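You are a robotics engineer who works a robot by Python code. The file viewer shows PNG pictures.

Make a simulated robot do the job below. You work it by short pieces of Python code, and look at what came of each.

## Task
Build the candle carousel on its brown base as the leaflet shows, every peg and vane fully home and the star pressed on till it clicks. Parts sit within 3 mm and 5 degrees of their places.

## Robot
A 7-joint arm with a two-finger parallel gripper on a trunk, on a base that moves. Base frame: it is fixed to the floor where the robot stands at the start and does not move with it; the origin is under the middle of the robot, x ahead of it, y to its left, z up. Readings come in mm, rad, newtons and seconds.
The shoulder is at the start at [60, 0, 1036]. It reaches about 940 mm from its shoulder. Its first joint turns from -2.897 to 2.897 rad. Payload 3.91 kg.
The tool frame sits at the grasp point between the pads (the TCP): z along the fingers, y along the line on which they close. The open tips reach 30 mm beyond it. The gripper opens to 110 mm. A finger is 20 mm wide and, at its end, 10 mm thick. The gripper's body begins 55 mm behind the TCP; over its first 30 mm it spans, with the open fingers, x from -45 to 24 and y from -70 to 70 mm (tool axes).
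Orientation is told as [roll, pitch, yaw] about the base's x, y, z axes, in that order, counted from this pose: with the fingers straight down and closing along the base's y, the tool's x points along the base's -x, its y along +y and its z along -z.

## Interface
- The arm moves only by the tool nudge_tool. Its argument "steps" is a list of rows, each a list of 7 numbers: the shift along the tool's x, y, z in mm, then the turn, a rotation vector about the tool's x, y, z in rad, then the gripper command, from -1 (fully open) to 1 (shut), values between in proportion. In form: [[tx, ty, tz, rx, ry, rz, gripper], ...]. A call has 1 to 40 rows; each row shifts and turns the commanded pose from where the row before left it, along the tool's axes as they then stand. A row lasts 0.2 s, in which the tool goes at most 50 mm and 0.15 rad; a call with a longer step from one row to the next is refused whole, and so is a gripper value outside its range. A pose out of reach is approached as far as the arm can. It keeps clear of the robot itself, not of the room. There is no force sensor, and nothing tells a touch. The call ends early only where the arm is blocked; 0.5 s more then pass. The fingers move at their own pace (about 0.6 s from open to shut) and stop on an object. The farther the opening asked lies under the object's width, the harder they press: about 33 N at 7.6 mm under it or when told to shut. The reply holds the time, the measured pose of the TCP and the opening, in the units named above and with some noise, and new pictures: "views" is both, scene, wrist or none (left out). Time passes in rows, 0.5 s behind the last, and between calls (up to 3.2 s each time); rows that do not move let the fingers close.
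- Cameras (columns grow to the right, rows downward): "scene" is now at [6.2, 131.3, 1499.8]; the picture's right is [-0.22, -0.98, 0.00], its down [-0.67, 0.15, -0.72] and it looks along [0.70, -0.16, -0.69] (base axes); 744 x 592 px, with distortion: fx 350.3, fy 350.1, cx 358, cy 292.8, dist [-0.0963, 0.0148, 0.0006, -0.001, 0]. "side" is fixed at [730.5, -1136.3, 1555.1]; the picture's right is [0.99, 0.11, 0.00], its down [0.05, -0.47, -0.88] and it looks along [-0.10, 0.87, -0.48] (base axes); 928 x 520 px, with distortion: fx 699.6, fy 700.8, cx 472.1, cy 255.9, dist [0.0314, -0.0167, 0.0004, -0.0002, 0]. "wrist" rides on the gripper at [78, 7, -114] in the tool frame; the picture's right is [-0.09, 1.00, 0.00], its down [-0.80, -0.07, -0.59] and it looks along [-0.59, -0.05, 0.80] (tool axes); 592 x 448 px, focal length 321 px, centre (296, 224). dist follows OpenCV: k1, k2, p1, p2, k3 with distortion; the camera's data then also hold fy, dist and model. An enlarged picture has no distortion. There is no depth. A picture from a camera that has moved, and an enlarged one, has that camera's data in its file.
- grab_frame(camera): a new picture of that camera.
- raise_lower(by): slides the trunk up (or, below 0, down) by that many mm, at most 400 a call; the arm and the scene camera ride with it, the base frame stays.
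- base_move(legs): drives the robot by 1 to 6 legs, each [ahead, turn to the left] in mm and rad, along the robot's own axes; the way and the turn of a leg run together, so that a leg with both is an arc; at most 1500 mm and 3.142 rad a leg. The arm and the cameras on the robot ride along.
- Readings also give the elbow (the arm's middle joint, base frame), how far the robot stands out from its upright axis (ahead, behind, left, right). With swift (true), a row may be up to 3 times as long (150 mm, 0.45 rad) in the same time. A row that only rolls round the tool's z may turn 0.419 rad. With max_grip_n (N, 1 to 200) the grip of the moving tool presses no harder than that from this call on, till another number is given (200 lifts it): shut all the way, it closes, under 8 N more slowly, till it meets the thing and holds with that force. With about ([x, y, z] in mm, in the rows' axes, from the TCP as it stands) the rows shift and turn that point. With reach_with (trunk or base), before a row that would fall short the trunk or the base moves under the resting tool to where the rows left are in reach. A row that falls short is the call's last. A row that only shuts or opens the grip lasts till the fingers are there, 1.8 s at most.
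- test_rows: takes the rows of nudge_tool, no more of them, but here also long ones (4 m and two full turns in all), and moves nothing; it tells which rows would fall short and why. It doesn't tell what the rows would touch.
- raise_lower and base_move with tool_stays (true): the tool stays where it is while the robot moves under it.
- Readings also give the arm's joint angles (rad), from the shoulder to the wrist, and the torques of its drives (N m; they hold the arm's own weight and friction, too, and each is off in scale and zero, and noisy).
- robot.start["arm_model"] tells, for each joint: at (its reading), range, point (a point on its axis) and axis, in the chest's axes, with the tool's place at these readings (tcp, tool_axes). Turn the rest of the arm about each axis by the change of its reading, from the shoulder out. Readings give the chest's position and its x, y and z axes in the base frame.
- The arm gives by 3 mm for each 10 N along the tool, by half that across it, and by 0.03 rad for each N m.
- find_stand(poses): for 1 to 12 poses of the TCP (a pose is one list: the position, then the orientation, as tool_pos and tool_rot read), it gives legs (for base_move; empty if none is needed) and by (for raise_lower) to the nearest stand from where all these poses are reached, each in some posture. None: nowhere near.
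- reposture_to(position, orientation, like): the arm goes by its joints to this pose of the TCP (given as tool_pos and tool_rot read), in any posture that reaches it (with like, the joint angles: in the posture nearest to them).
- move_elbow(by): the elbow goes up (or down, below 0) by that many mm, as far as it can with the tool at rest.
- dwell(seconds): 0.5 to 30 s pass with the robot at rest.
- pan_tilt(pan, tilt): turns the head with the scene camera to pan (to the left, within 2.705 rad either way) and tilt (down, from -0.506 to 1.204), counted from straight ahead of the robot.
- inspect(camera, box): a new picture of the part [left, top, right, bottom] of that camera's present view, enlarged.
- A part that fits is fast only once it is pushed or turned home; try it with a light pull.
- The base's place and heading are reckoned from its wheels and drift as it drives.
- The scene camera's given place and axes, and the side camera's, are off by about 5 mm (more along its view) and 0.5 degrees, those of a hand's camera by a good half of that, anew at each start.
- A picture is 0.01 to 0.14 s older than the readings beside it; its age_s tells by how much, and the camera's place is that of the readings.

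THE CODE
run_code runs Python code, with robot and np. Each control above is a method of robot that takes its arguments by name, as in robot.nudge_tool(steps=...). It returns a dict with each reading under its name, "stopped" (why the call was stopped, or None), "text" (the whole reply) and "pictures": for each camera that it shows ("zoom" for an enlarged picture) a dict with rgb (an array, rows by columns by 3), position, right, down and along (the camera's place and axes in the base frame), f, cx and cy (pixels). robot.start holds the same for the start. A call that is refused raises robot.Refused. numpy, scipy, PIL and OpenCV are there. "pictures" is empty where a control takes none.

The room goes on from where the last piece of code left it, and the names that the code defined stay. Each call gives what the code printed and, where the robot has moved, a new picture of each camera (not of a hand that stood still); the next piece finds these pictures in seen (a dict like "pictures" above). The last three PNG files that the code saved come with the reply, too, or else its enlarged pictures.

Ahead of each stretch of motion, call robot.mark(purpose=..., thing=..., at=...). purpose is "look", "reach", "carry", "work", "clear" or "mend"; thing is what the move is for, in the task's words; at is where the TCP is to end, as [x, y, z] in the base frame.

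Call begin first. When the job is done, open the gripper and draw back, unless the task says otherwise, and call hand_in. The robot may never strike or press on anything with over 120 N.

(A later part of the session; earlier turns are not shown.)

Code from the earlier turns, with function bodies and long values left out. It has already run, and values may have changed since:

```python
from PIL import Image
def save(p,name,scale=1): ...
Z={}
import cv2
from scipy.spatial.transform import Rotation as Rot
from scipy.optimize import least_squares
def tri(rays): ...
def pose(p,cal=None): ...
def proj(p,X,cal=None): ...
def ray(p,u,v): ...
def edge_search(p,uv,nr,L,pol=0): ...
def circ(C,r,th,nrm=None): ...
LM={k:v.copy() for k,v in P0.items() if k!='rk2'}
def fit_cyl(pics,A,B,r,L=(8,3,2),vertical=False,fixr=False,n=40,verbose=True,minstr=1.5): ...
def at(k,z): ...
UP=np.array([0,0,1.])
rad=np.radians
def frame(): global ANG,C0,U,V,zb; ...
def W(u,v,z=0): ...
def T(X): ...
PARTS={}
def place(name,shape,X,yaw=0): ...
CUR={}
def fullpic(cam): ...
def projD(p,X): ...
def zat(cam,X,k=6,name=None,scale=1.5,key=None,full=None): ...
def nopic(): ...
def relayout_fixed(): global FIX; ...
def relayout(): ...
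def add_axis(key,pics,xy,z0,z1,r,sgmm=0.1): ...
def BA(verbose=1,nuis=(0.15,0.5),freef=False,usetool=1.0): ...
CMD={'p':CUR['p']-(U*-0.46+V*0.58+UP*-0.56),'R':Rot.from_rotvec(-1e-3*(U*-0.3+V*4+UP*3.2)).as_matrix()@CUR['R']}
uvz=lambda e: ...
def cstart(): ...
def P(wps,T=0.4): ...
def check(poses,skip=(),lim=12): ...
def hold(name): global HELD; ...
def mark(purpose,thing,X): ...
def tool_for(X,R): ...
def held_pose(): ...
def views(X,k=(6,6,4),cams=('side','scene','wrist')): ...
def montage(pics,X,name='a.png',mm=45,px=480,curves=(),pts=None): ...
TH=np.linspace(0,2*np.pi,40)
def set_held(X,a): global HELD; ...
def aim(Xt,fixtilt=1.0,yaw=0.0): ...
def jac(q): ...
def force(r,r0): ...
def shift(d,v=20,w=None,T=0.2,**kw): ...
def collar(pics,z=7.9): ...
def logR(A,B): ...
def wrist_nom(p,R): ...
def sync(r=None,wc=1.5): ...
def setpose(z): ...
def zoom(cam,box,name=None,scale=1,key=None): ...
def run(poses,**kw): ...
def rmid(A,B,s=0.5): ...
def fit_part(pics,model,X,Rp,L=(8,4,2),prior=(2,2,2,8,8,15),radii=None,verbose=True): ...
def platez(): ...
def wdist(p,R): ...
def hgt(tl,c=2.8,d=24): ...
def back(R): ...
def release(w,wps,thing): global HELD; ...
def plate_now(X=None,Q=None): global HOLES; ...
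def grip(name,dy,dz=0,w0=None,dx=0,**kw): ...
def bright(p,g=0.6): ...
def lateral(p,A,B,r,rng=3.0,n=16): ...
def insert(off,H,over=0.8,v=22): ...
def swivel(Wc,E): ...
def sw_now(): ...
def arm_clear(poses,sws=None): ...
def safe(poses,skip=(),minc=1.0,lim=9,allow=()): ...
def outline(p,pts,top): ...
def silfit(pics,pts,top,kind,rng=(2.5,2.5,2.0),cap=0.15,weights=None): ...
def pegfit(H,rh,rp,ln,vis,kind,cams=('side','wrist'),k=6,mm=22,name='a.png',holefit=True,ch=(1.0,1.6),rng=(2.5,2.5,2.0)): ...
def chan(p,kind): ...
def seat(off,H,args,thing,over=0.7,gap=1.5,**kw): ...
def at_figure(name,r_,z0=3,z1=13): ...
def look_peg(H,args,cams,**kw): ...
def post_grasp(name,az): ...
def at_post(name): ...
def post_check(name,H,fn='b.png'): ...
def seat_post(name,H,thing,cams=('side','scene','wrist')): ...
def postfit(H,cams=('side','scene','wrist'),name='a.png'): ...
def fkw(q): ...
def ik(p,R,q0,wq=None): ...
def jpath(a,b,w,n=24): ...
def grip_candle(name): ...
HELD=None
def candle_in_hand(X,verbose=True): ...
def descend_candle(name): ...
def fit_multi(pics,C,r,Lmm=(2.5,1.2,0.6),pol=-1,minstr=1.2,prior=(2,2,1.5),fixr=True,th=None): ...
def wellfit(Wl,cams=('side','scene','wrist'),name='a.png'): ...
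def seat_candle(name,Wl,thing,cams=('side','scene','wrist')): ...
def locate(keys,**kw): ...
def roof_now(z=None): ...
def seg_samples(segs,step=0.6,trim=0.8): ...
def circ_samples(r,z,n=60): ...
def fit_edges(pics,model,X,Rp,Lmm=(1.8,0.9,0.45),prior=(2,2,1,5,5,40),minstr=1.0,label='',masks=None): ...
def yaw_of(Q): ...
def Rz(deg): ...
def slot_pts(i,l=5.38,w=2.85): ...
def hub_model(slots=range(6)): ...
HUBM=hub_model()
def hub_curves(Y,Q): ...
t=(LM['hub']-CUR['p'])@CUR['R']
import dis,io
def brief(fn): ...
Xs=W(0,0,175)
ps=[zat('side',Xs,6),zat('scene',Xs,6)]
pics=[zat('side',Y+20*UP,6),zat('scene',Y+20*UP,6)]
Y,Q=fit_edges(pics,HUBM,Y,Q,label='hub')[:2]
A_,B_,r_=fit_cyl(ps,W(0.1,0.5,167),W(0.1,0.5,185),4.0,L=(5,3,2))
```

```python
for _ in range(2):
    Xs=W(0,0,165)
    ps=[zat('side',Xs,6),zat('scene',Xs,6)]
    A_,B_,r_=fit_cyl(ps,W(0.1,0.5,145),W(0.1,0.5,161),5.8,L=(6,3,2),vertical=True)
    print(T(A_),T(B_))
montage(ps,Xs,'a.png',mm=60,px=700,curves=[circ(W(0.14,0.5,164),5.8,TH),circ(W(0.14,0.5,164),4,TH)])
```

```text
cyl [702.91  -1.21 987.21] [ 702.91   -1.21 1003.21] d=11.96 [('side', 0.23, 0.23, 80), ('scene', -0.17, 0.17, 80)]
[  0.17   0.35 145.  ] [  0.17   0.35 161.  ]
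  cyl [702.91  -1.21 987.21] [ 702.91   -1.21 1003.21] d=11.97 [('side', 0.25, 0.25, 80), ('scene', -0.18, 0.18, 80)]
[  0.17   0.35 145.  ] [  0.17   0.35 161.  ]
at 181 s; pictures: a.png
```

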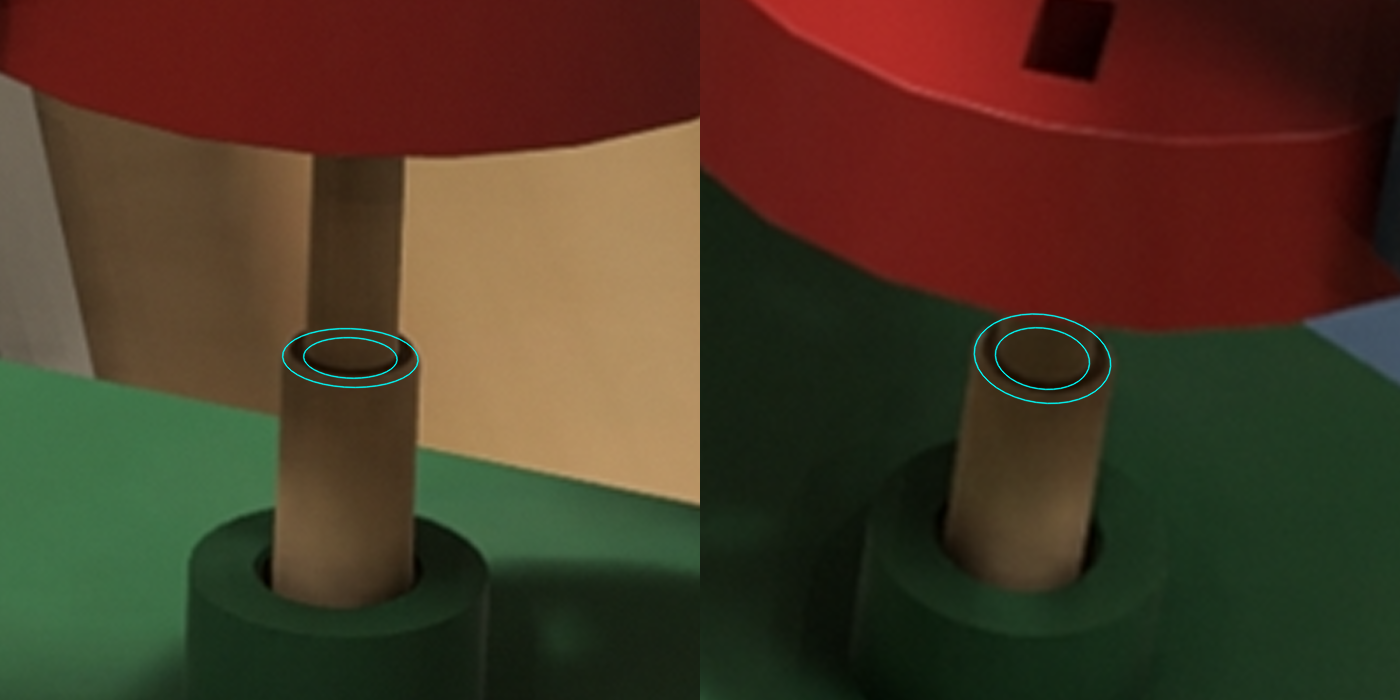

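```python
mark('carry','the red hub',CMD['p']-39.5*UP)
r0=CUR['r']
r=shift(-0.72*U+0.75*V-4.4*UP,v=12)
def hub_now(Y0,Q0,img=True,**kw):
    pics=[zat('side',Y0+20*UP,6),zat('scene',Y0+20*UP,6)]
    Y1,Q1=fit_edges(pics,HUBM,Y0,Q0,label='hub',**kw)[:2]
    if img: montage(pics,Y1+5*UP,'a.png',mm=110,px=700,curves=hub_curves(Y1,Q1))
    else: nopic()
    return Y1,Q1
Y,Q=hub_now(Y-0.7*U+0.75*V-4.4*UP,Q)
print(force(r,r0))
```

```text
t 181.9 n 3 stop None TCP [ -0.9   1.8 234.3] err [-1.2  0.5 -0. ] mrad [1. 3. 5.] w 82.2 q [ 0.11  0.31 -0.18  1.68  0.06  1.16  0.92]
  hub [ -0.07   1.29 197.5 ] axis [1. 0.] yaw -29.84 inl [('si', 295), ('sc', 246)] of 336
[-1.8  0.3  2.1]
at 182 s; pictures: scene, wrist, side, a.png
```

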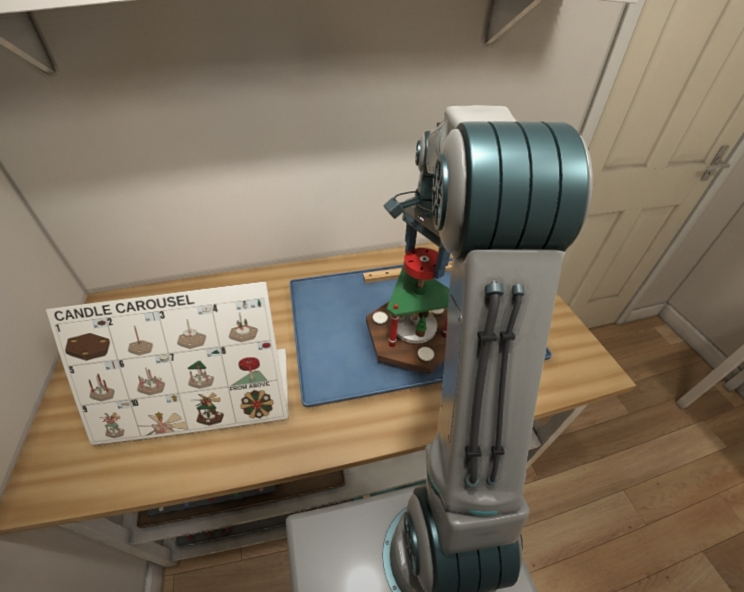

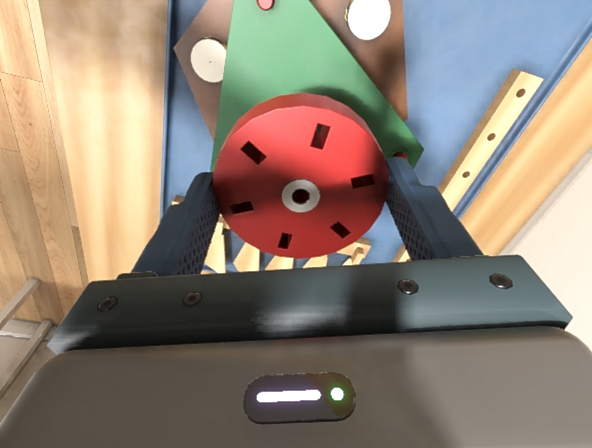

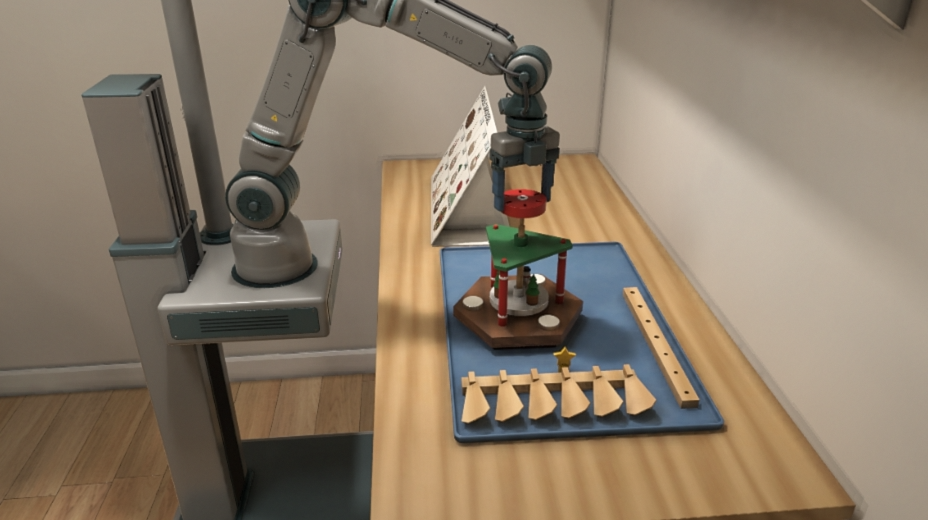

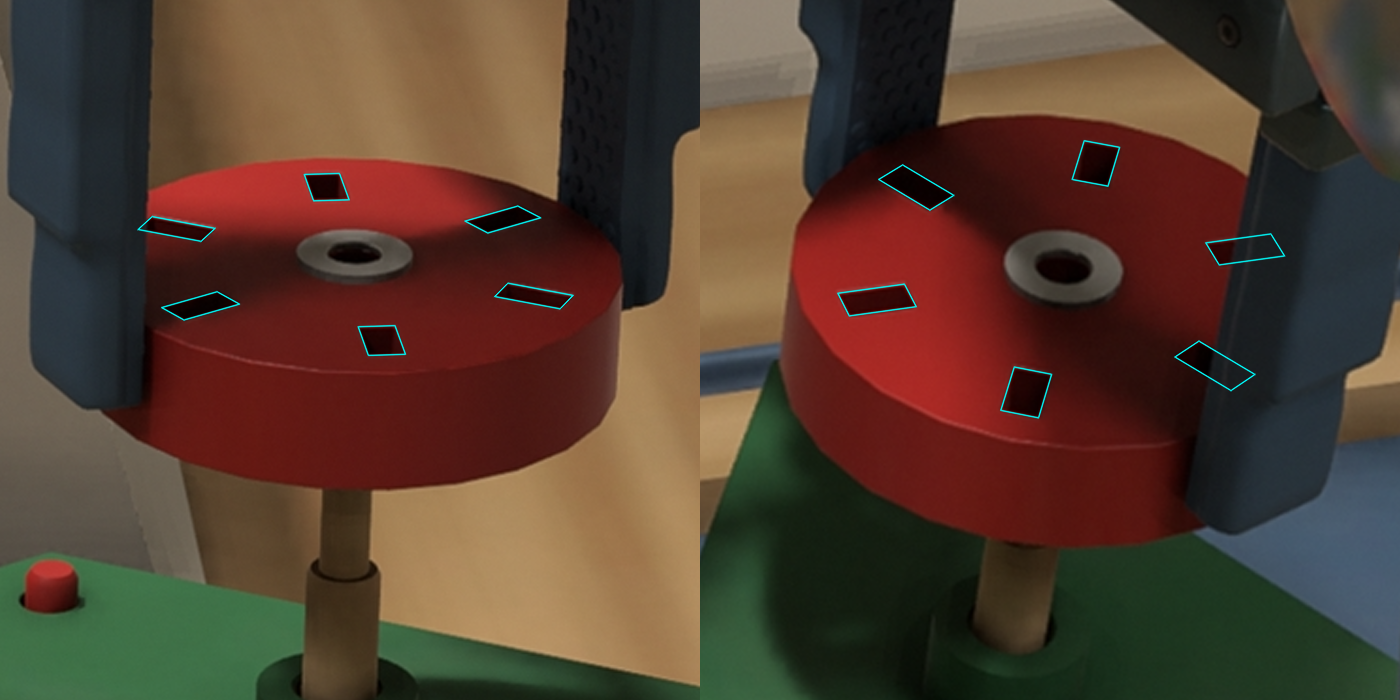

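```python
r0=CUR['r'];p0=CMD['p'].copy()
r=run(P([(p0+0.2*U-0.75*V-0.6*UP,None,None,5),(p0+0.2*U-0.75*V-7.5*UP,None,None,14)],T=0.2))
Y,Q=hub_now(W(0.15,0.5,190.2),Q,prior=(2,2,3,5,5,40))
print(force(r,r0))
```

```text
t 183.2 n 5 stop None TCP [ -0.5   0.9 227. ] err [-0.8  0.2  0.3] mrad [2. 2. 4.] w 82.2 q [ 0.11  0.32 -0.18  1.69  0.06  1.14  0.92]
  hub [  0.21   0.56 189.64] axis [ 2. -0.] yaw -29.84 inl [('si', 287), ('sc', 259)] of 336
[-0.9  0.1  0.1]
at 183 s; pictures: scene, wrist, side, a.png
```

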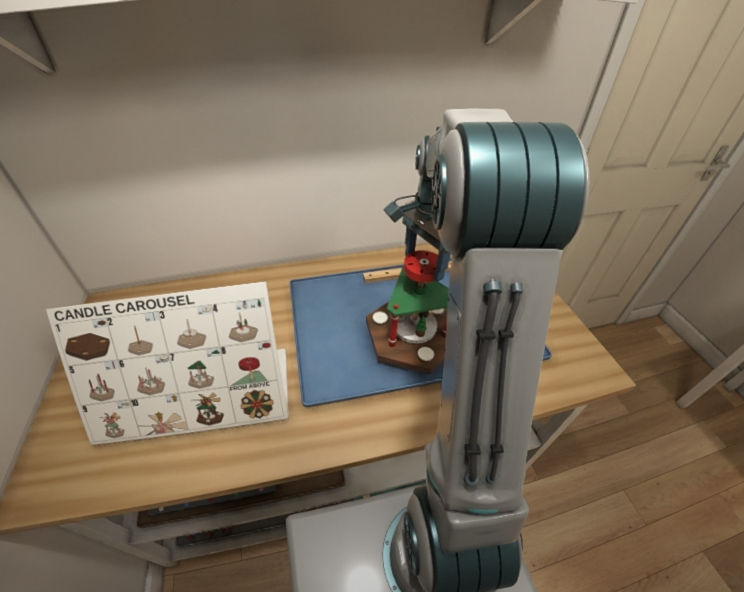

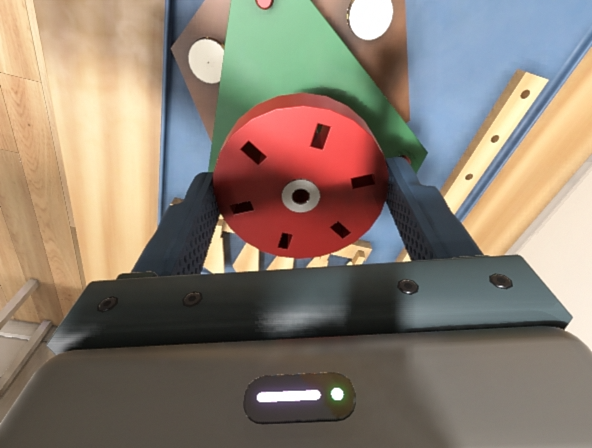

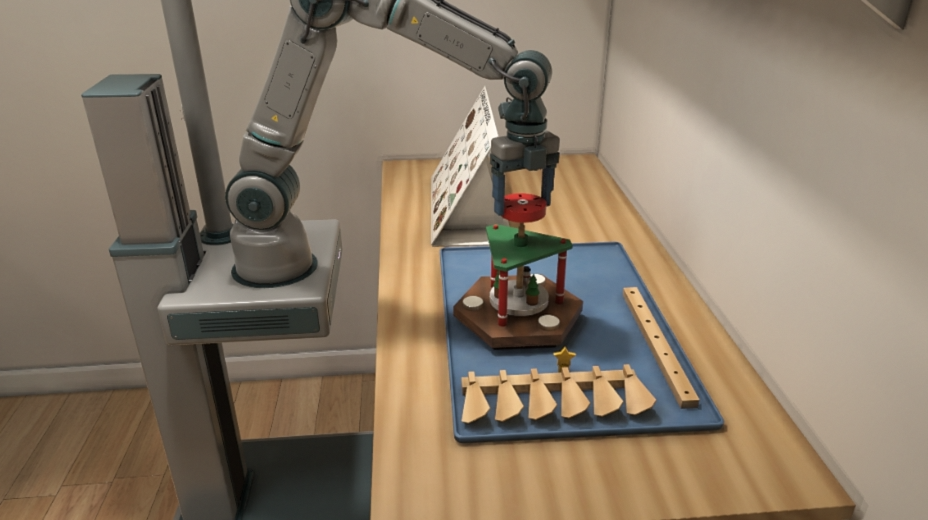

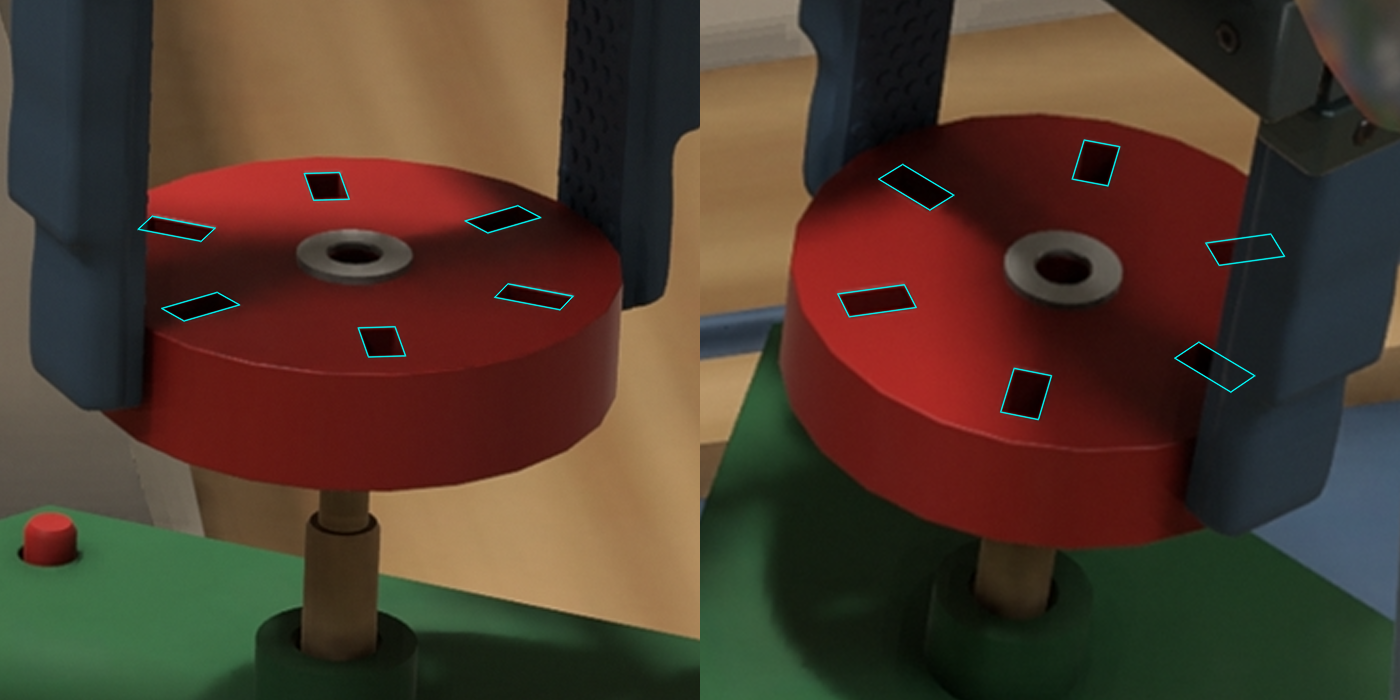

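```python
r0=CUR['r'];p0=CMD['p'].copy()
r=run(P([(p0+0.3*U-0.1*V-22*UP,None,None,35),(p0+0.3*U-0.1*V-27.0*UP,None,None,12)],T=0.2))
Y,Q=hub_now(W(0.15,0.5,164),Q,prior=(2,2,3,5,5,40))
print(force(r,r0))
```

```text
t 184.8 n 7 stop None TCP [ -0.4   1.4 201.7] err [-0.7  0.7  1.9] mrad [-1.  2.  5.] w 82.2 q [ 0.11  0.34 -0.18  1.73  0.07  1.08  0.91]
  hub [  0.8    0.88 164.73] axis [1. 1.] yaw -29.87 inl [('si', 279), ('sc', 258)] of 336
[ 1.2 -0.3 -5.3]
at 185 s; pictures: scene, wrist, side, a.png
```

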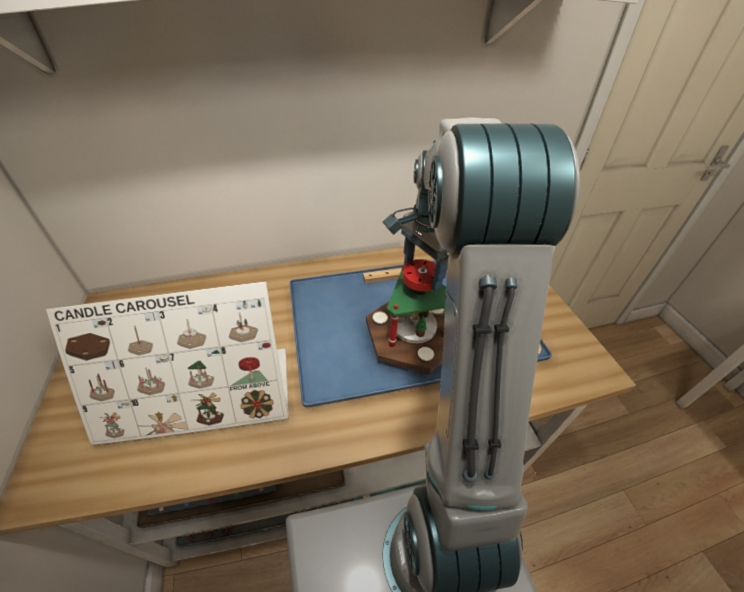

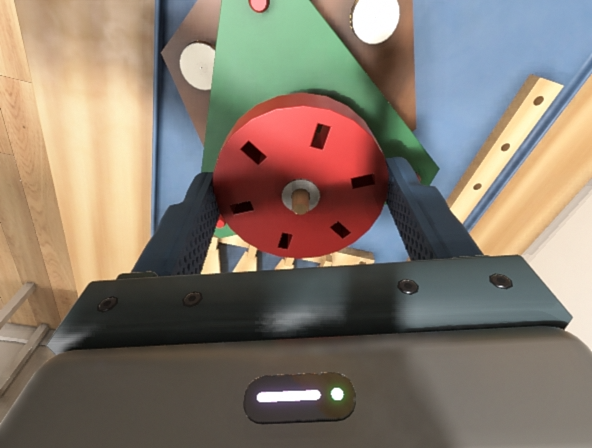

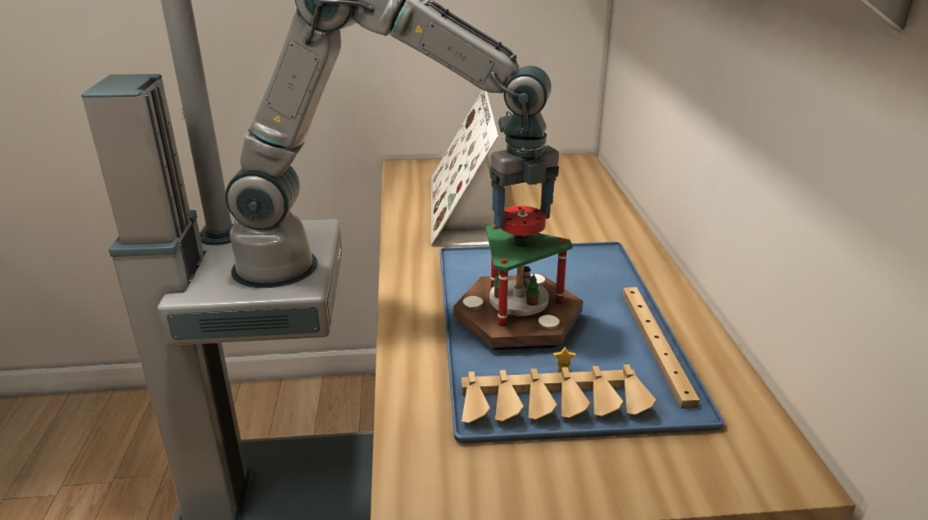

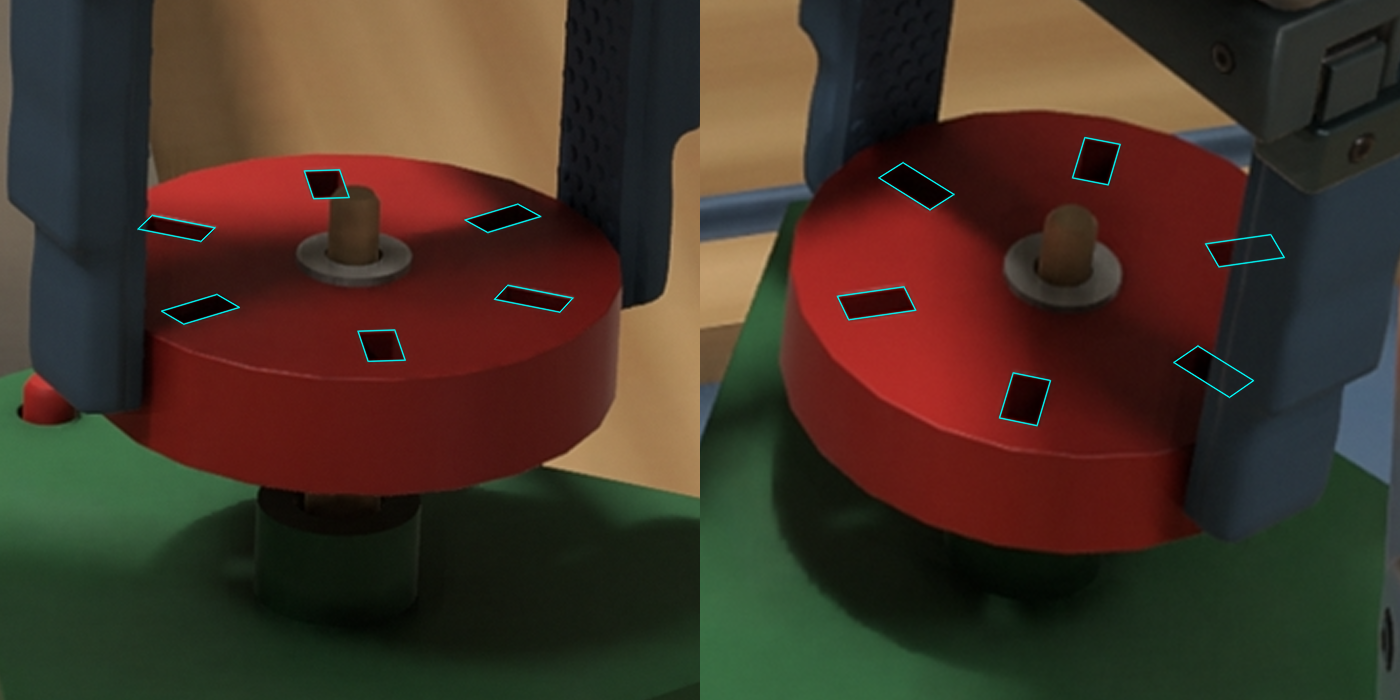

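```python
X=W(-55,-235,-10)
p=zat('side',X,6);Z['s5_v123']=p;save(p,'a.png',1.6)
X=W(105,-235,-10)
p=zat('side',X,6);Z['s5_v456']=p;save(p,'b.png',1.6)
save(Z['w2_vane'],'c.png',2.2)
```

```text
at 185 s; pictures: a.png, b.png, c.png
```

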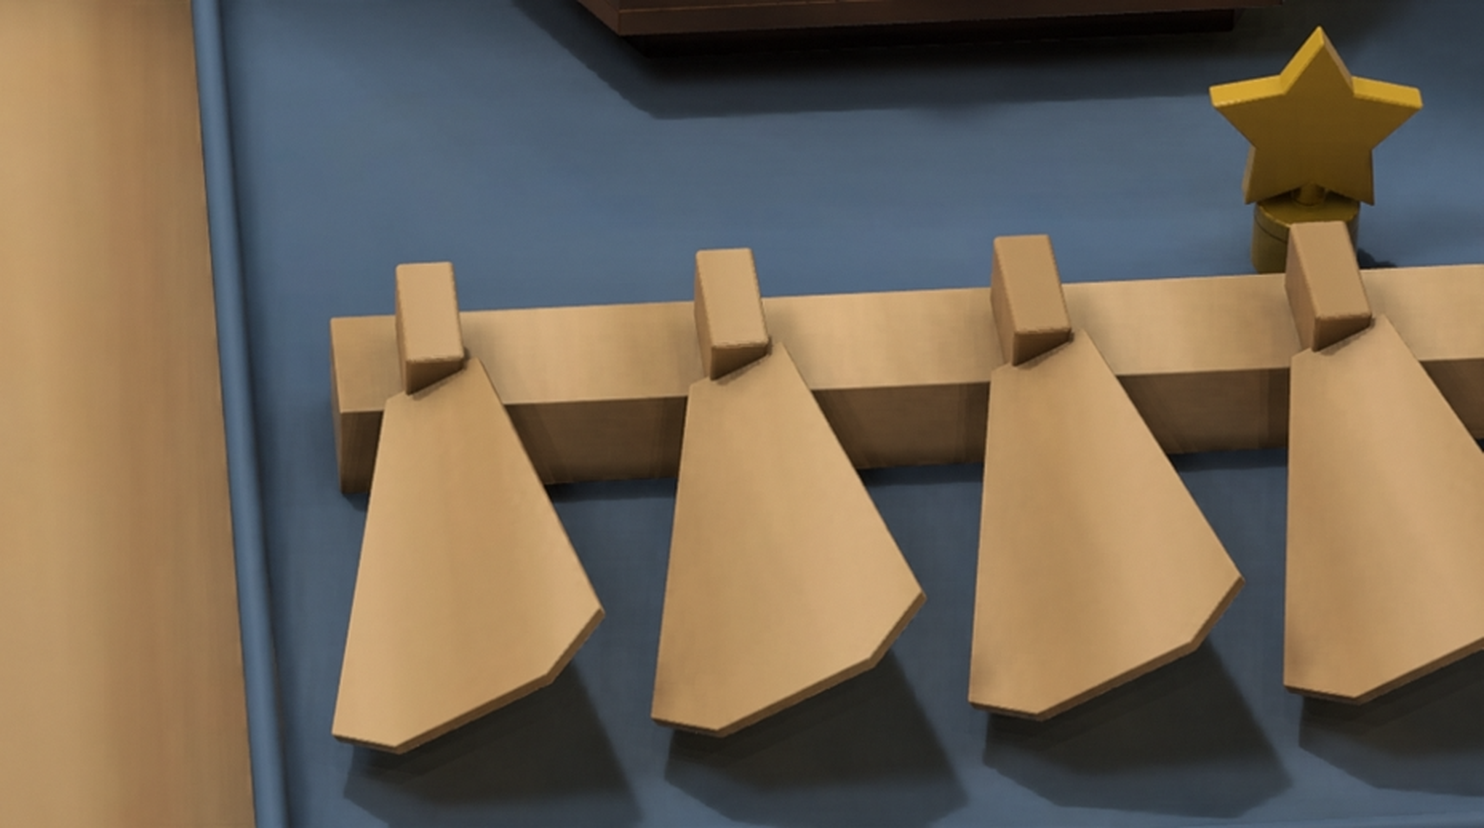

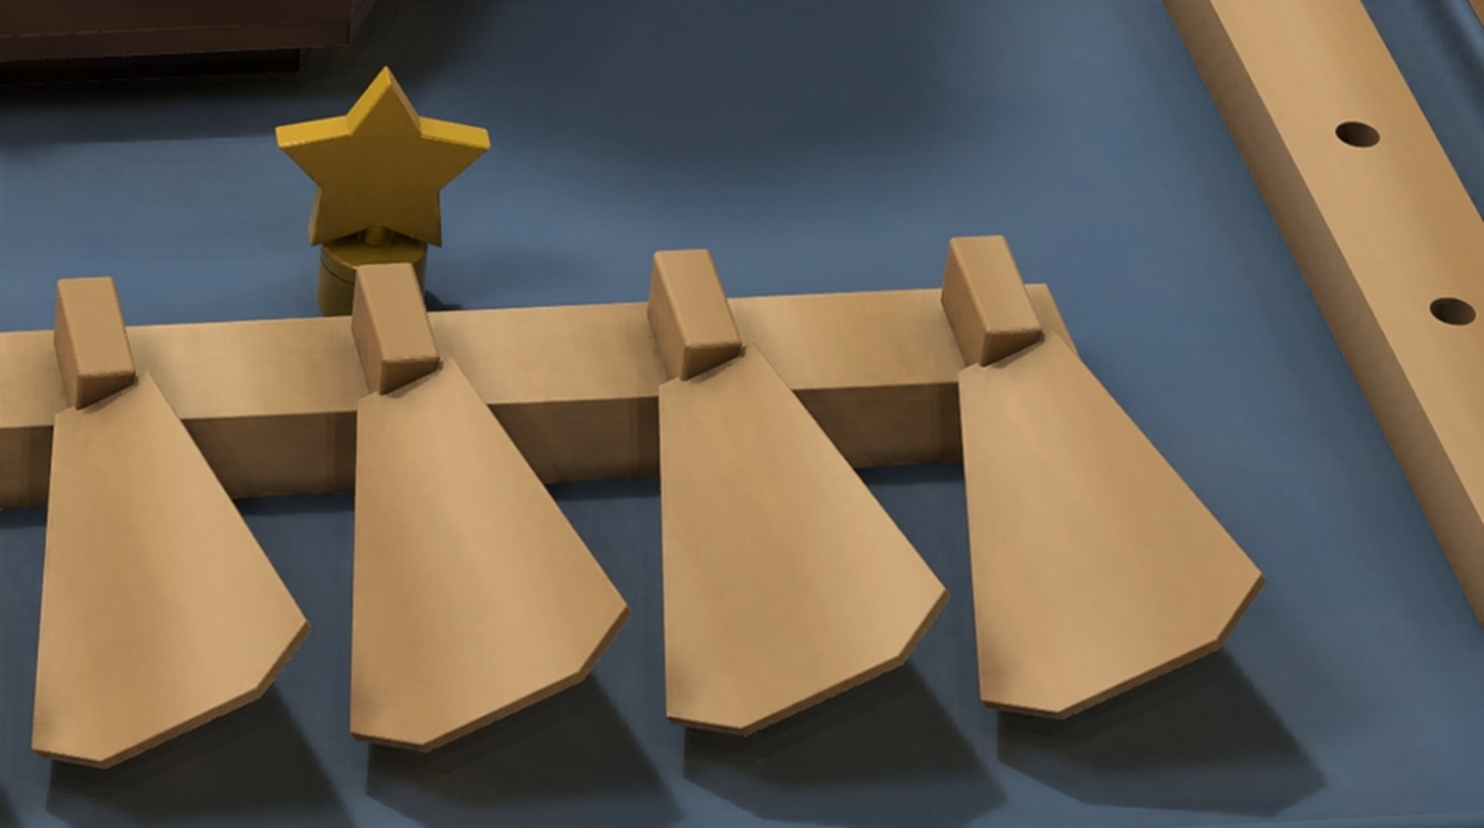

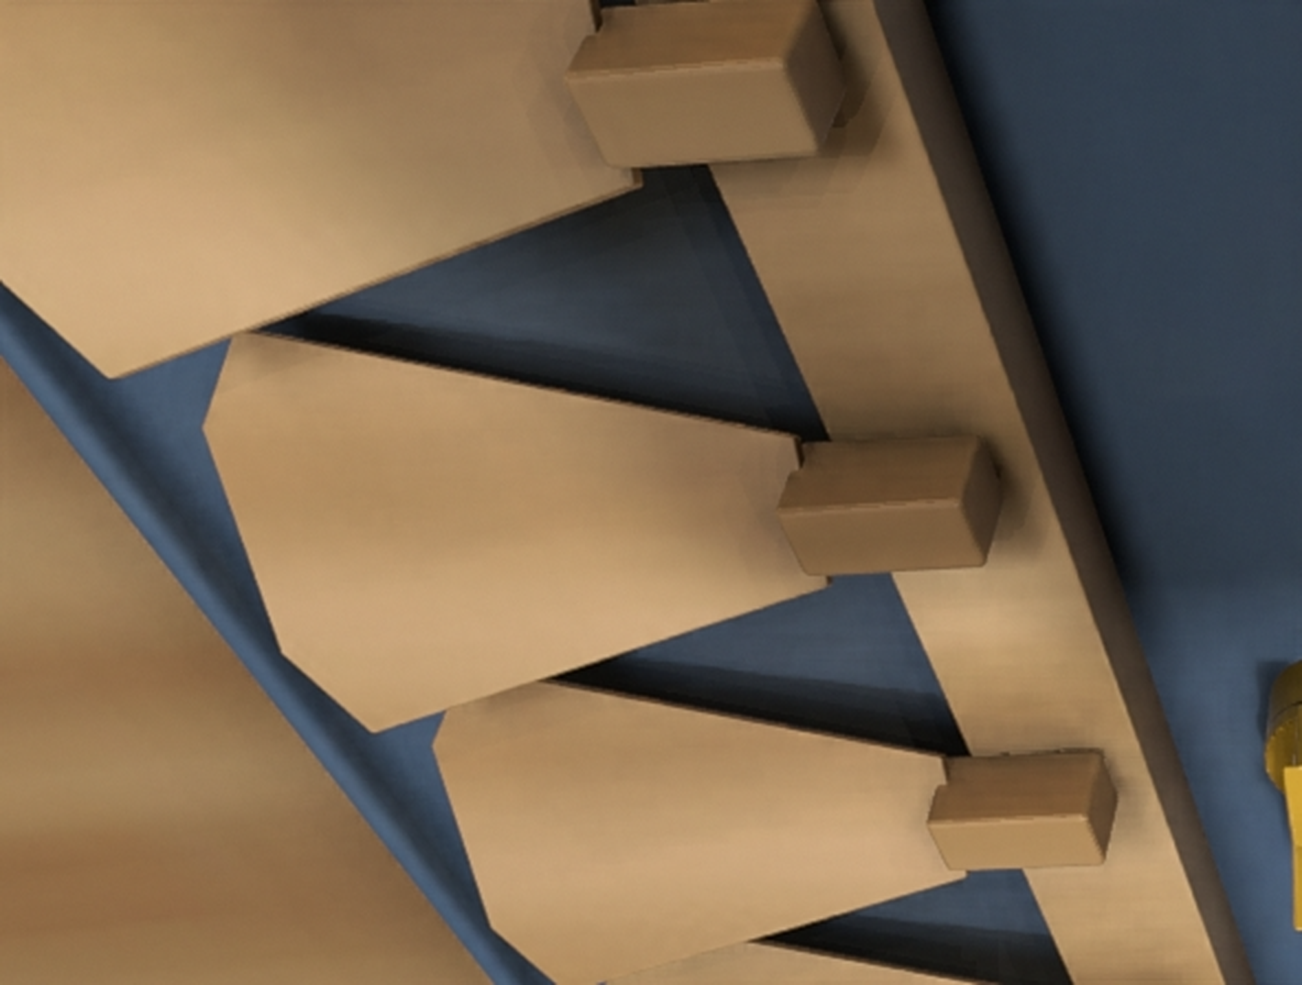

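```python
z=zoom('scene',[85,385,205,455]);save(z,'a.png',1.8)
z=zoom('scene',[180,345,300,440]);save(z,'b.png',1.8)
ims=[Z[k] for k in ['w1_vane','d_vane','d_vane2','w2_star']]
Image.fromarray(np.vstack([np.hstack([cv2.resize(i['rgb'],(744,580)) for i in ims[:2]]),np.hstack([cv2.resize(i['rgb'],(744,580)) for i in ims[2:]])])).save('c.png')
```

```text
at 185 s; pictures: a.png, b.png, c.png
```

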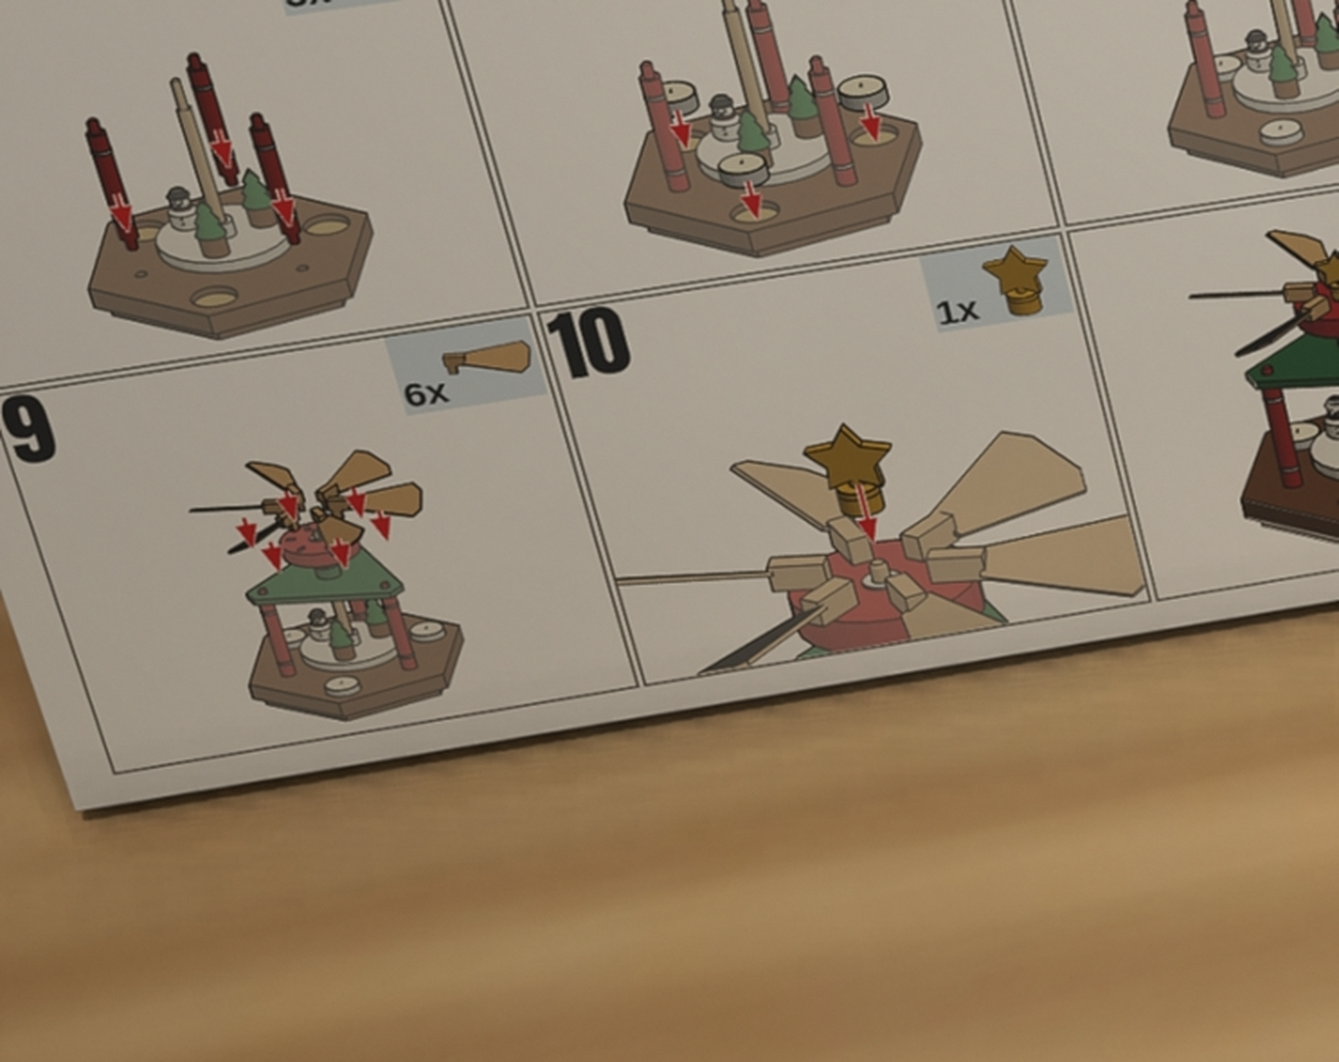

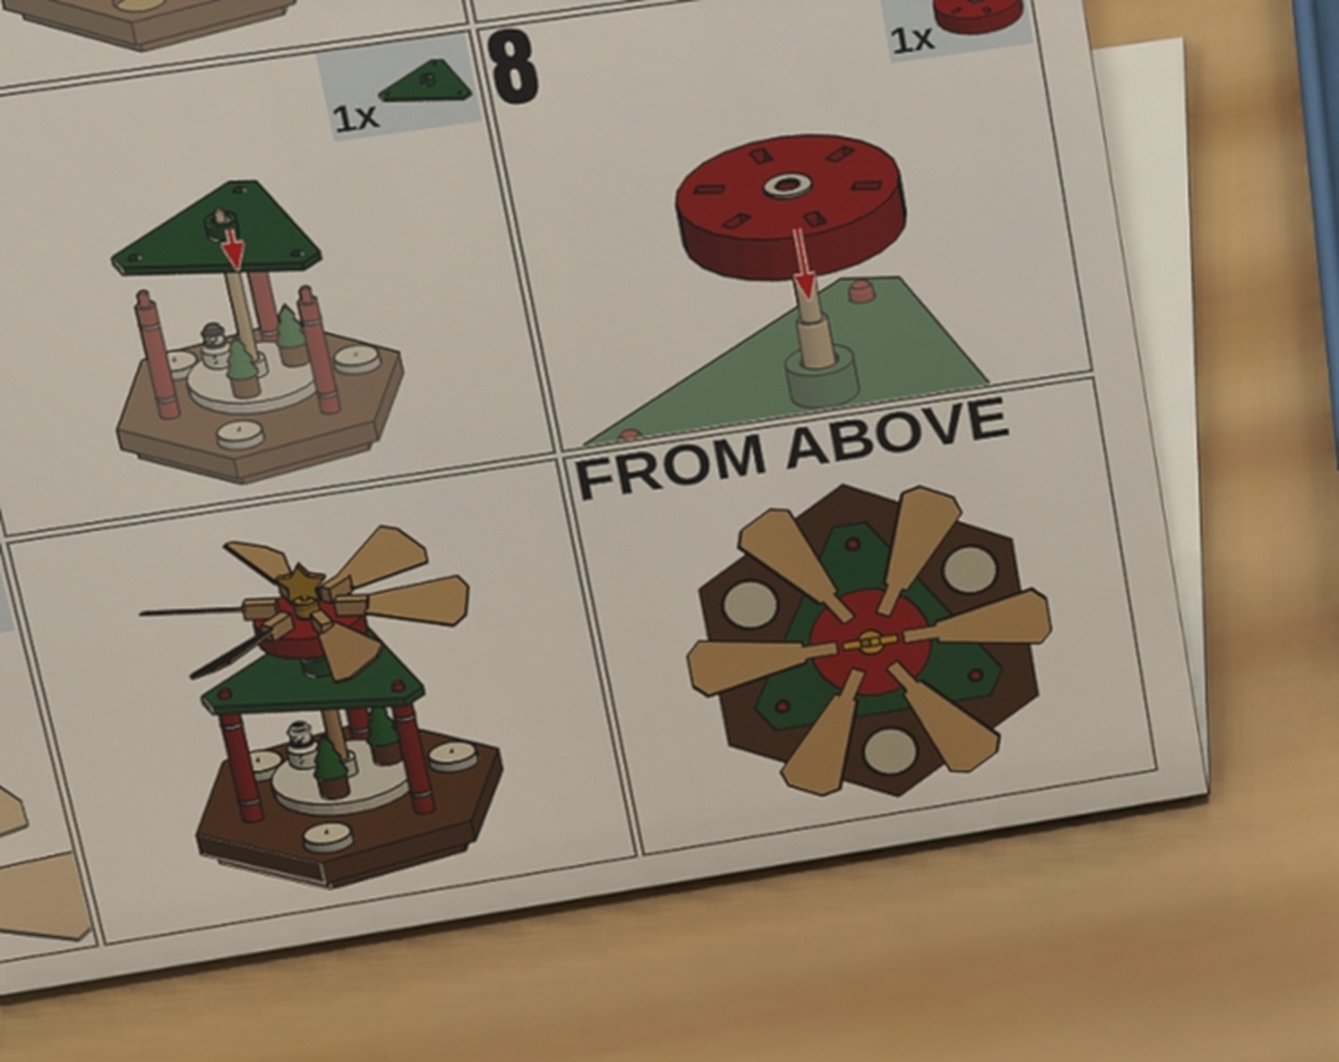

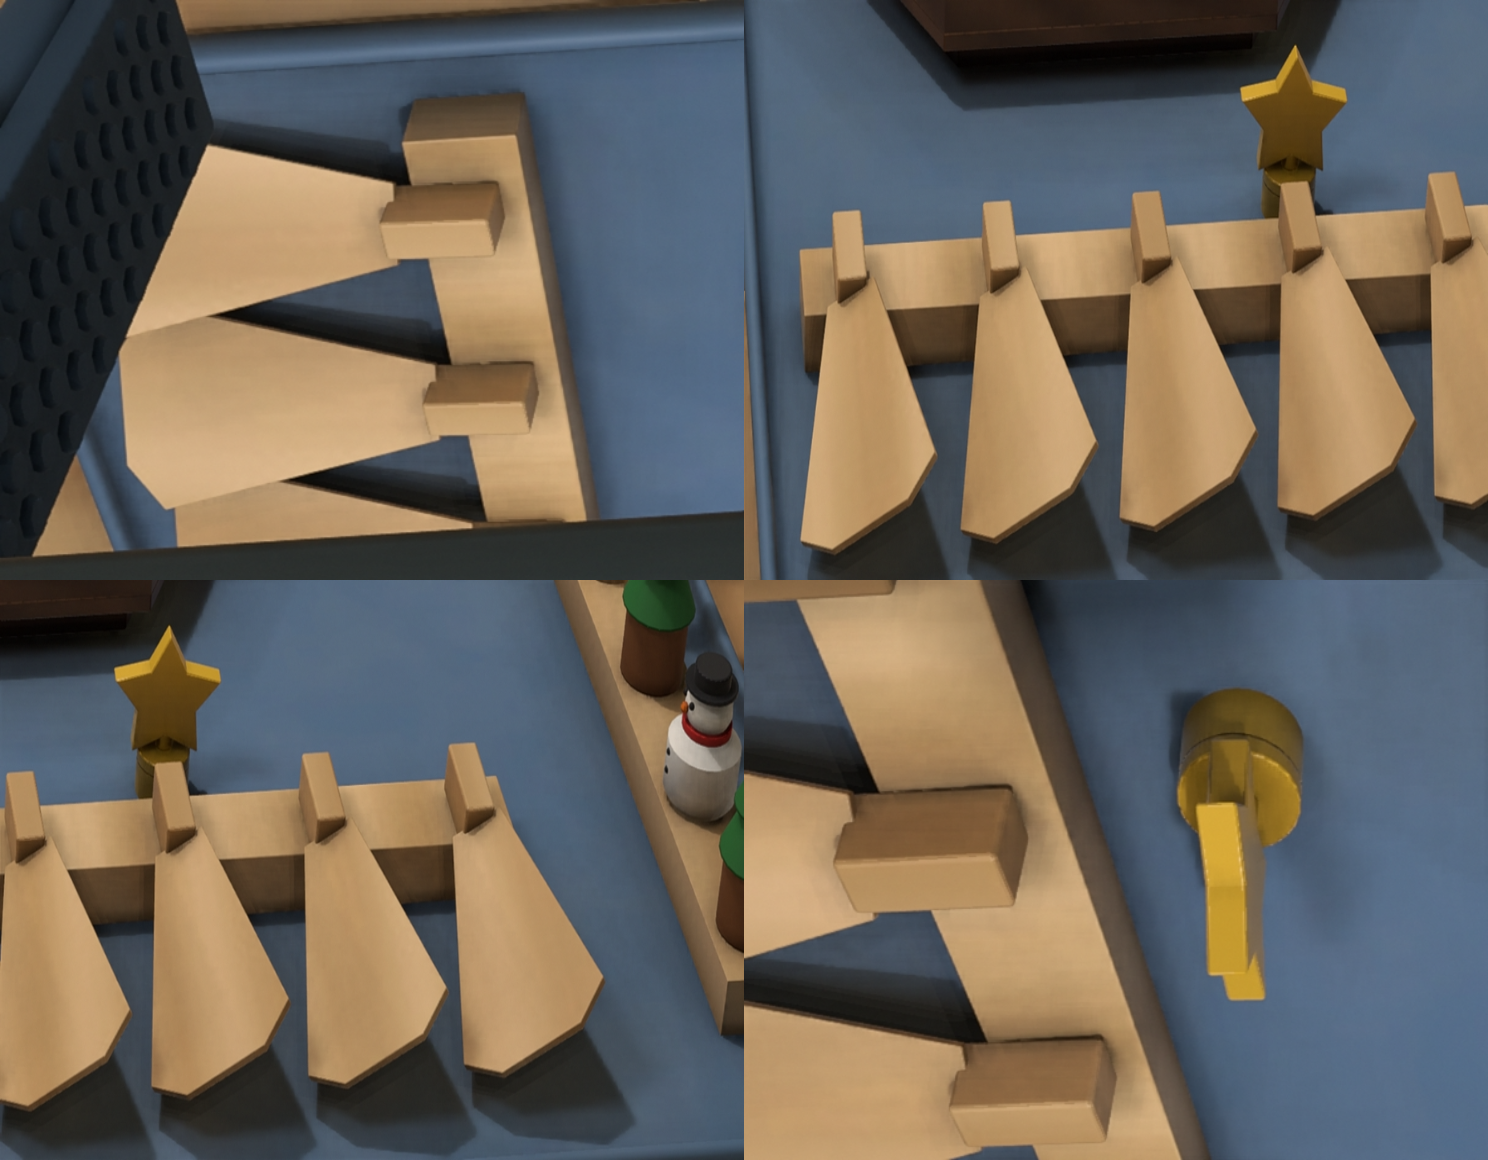

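```python
ps=Z['s5_v123'];pw=Z['w2_vane']
print(ps['name'],pw['name'],pw['rgb'].shape)
for i in range(6):
    X=W(-104.6+52*i,-198.6,-2);print(i+1,proj(ps,X)*1.6,proj(pw,X)*2.2)
def tr(a,b,pa=ps,pb=pw,sa=1.6,sb=2.2):
    o=tri([ray(pa,a[0]/sa,a[1]/sa),ray(pb,b[0]/sb,b[1]/sb)])
    return (T(o[0]).round(2),np.round(o[1],2)) if isinstance(o,tuple) else T(o).round(2)
# vane 3
for nm,a,b in [('top in -u',(994,238),(958,501)),('top in +u',(1046,235),(986,567)),('top out -u',(1014,334),(780,510)),('top out +u',(1070,328),(805,573)),
  ('root -u',(991,371),(797,437)),('root +u',(1084,329),(828,584)),('side -u',(969,699),(233,335)),('tip -u',(1037,713),(203,428)),('tip +u',(1193,641),(281,655)),('side +u',(1241,575),(372,732))]:
    print(nm,tr(a,b))
```

```text
side wrist (448, 592, 3)
1 [[431.21 259.8 ]] [[ 553.76 -519.39]]
2 [[730.97 245.87]] [[807.07 116.86]]
3 [[1028.89  232.02]] [[976.81 543.23]]
4 [[1324.97  218.26]] [[1098.49  848.87]]
5 [[1619.22  204.58]] [[1189.98 1078.69]]
6 [[1911.68  190.99]] [[1261.29 1257.79]]
top in -u (array([  -6.59, -199.04,   -2.48]), array([0.2, 0.2]))
top in +u (array([   2.71, -198.8 ,   -2.4 ]), array([0.4, 0.4]))
top out -u (array([  -6.43, -222.75,   -4.56]), array([0.48, 0.48]))
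top out +u (array([   2.75, -223.11,   -3.83]), array([0.06, 0.06]))
root -u (array([  -9.85, -220.67,  -14.09]), array([0.27, 0.27]))
root +u (array([   5.58, -221.53,   -5.37]), array([0.16, 0.16]))
side -u (array([ -23.41, -290.41,  -25.04]), array([0.48, 0.48]))
tip -u (array([ -14.  , -299.36,  -20.87]), array([0.3, 0.3]))
tip +u (array([  10.34, -300.31,   -6.76]), array([0.12, 0.12]))
side +u (array([  19.48, -291.5 ,   -1.14]), array([0.18, 0.18]))
at 185 s; pictures: none, as the robot has not moved
```

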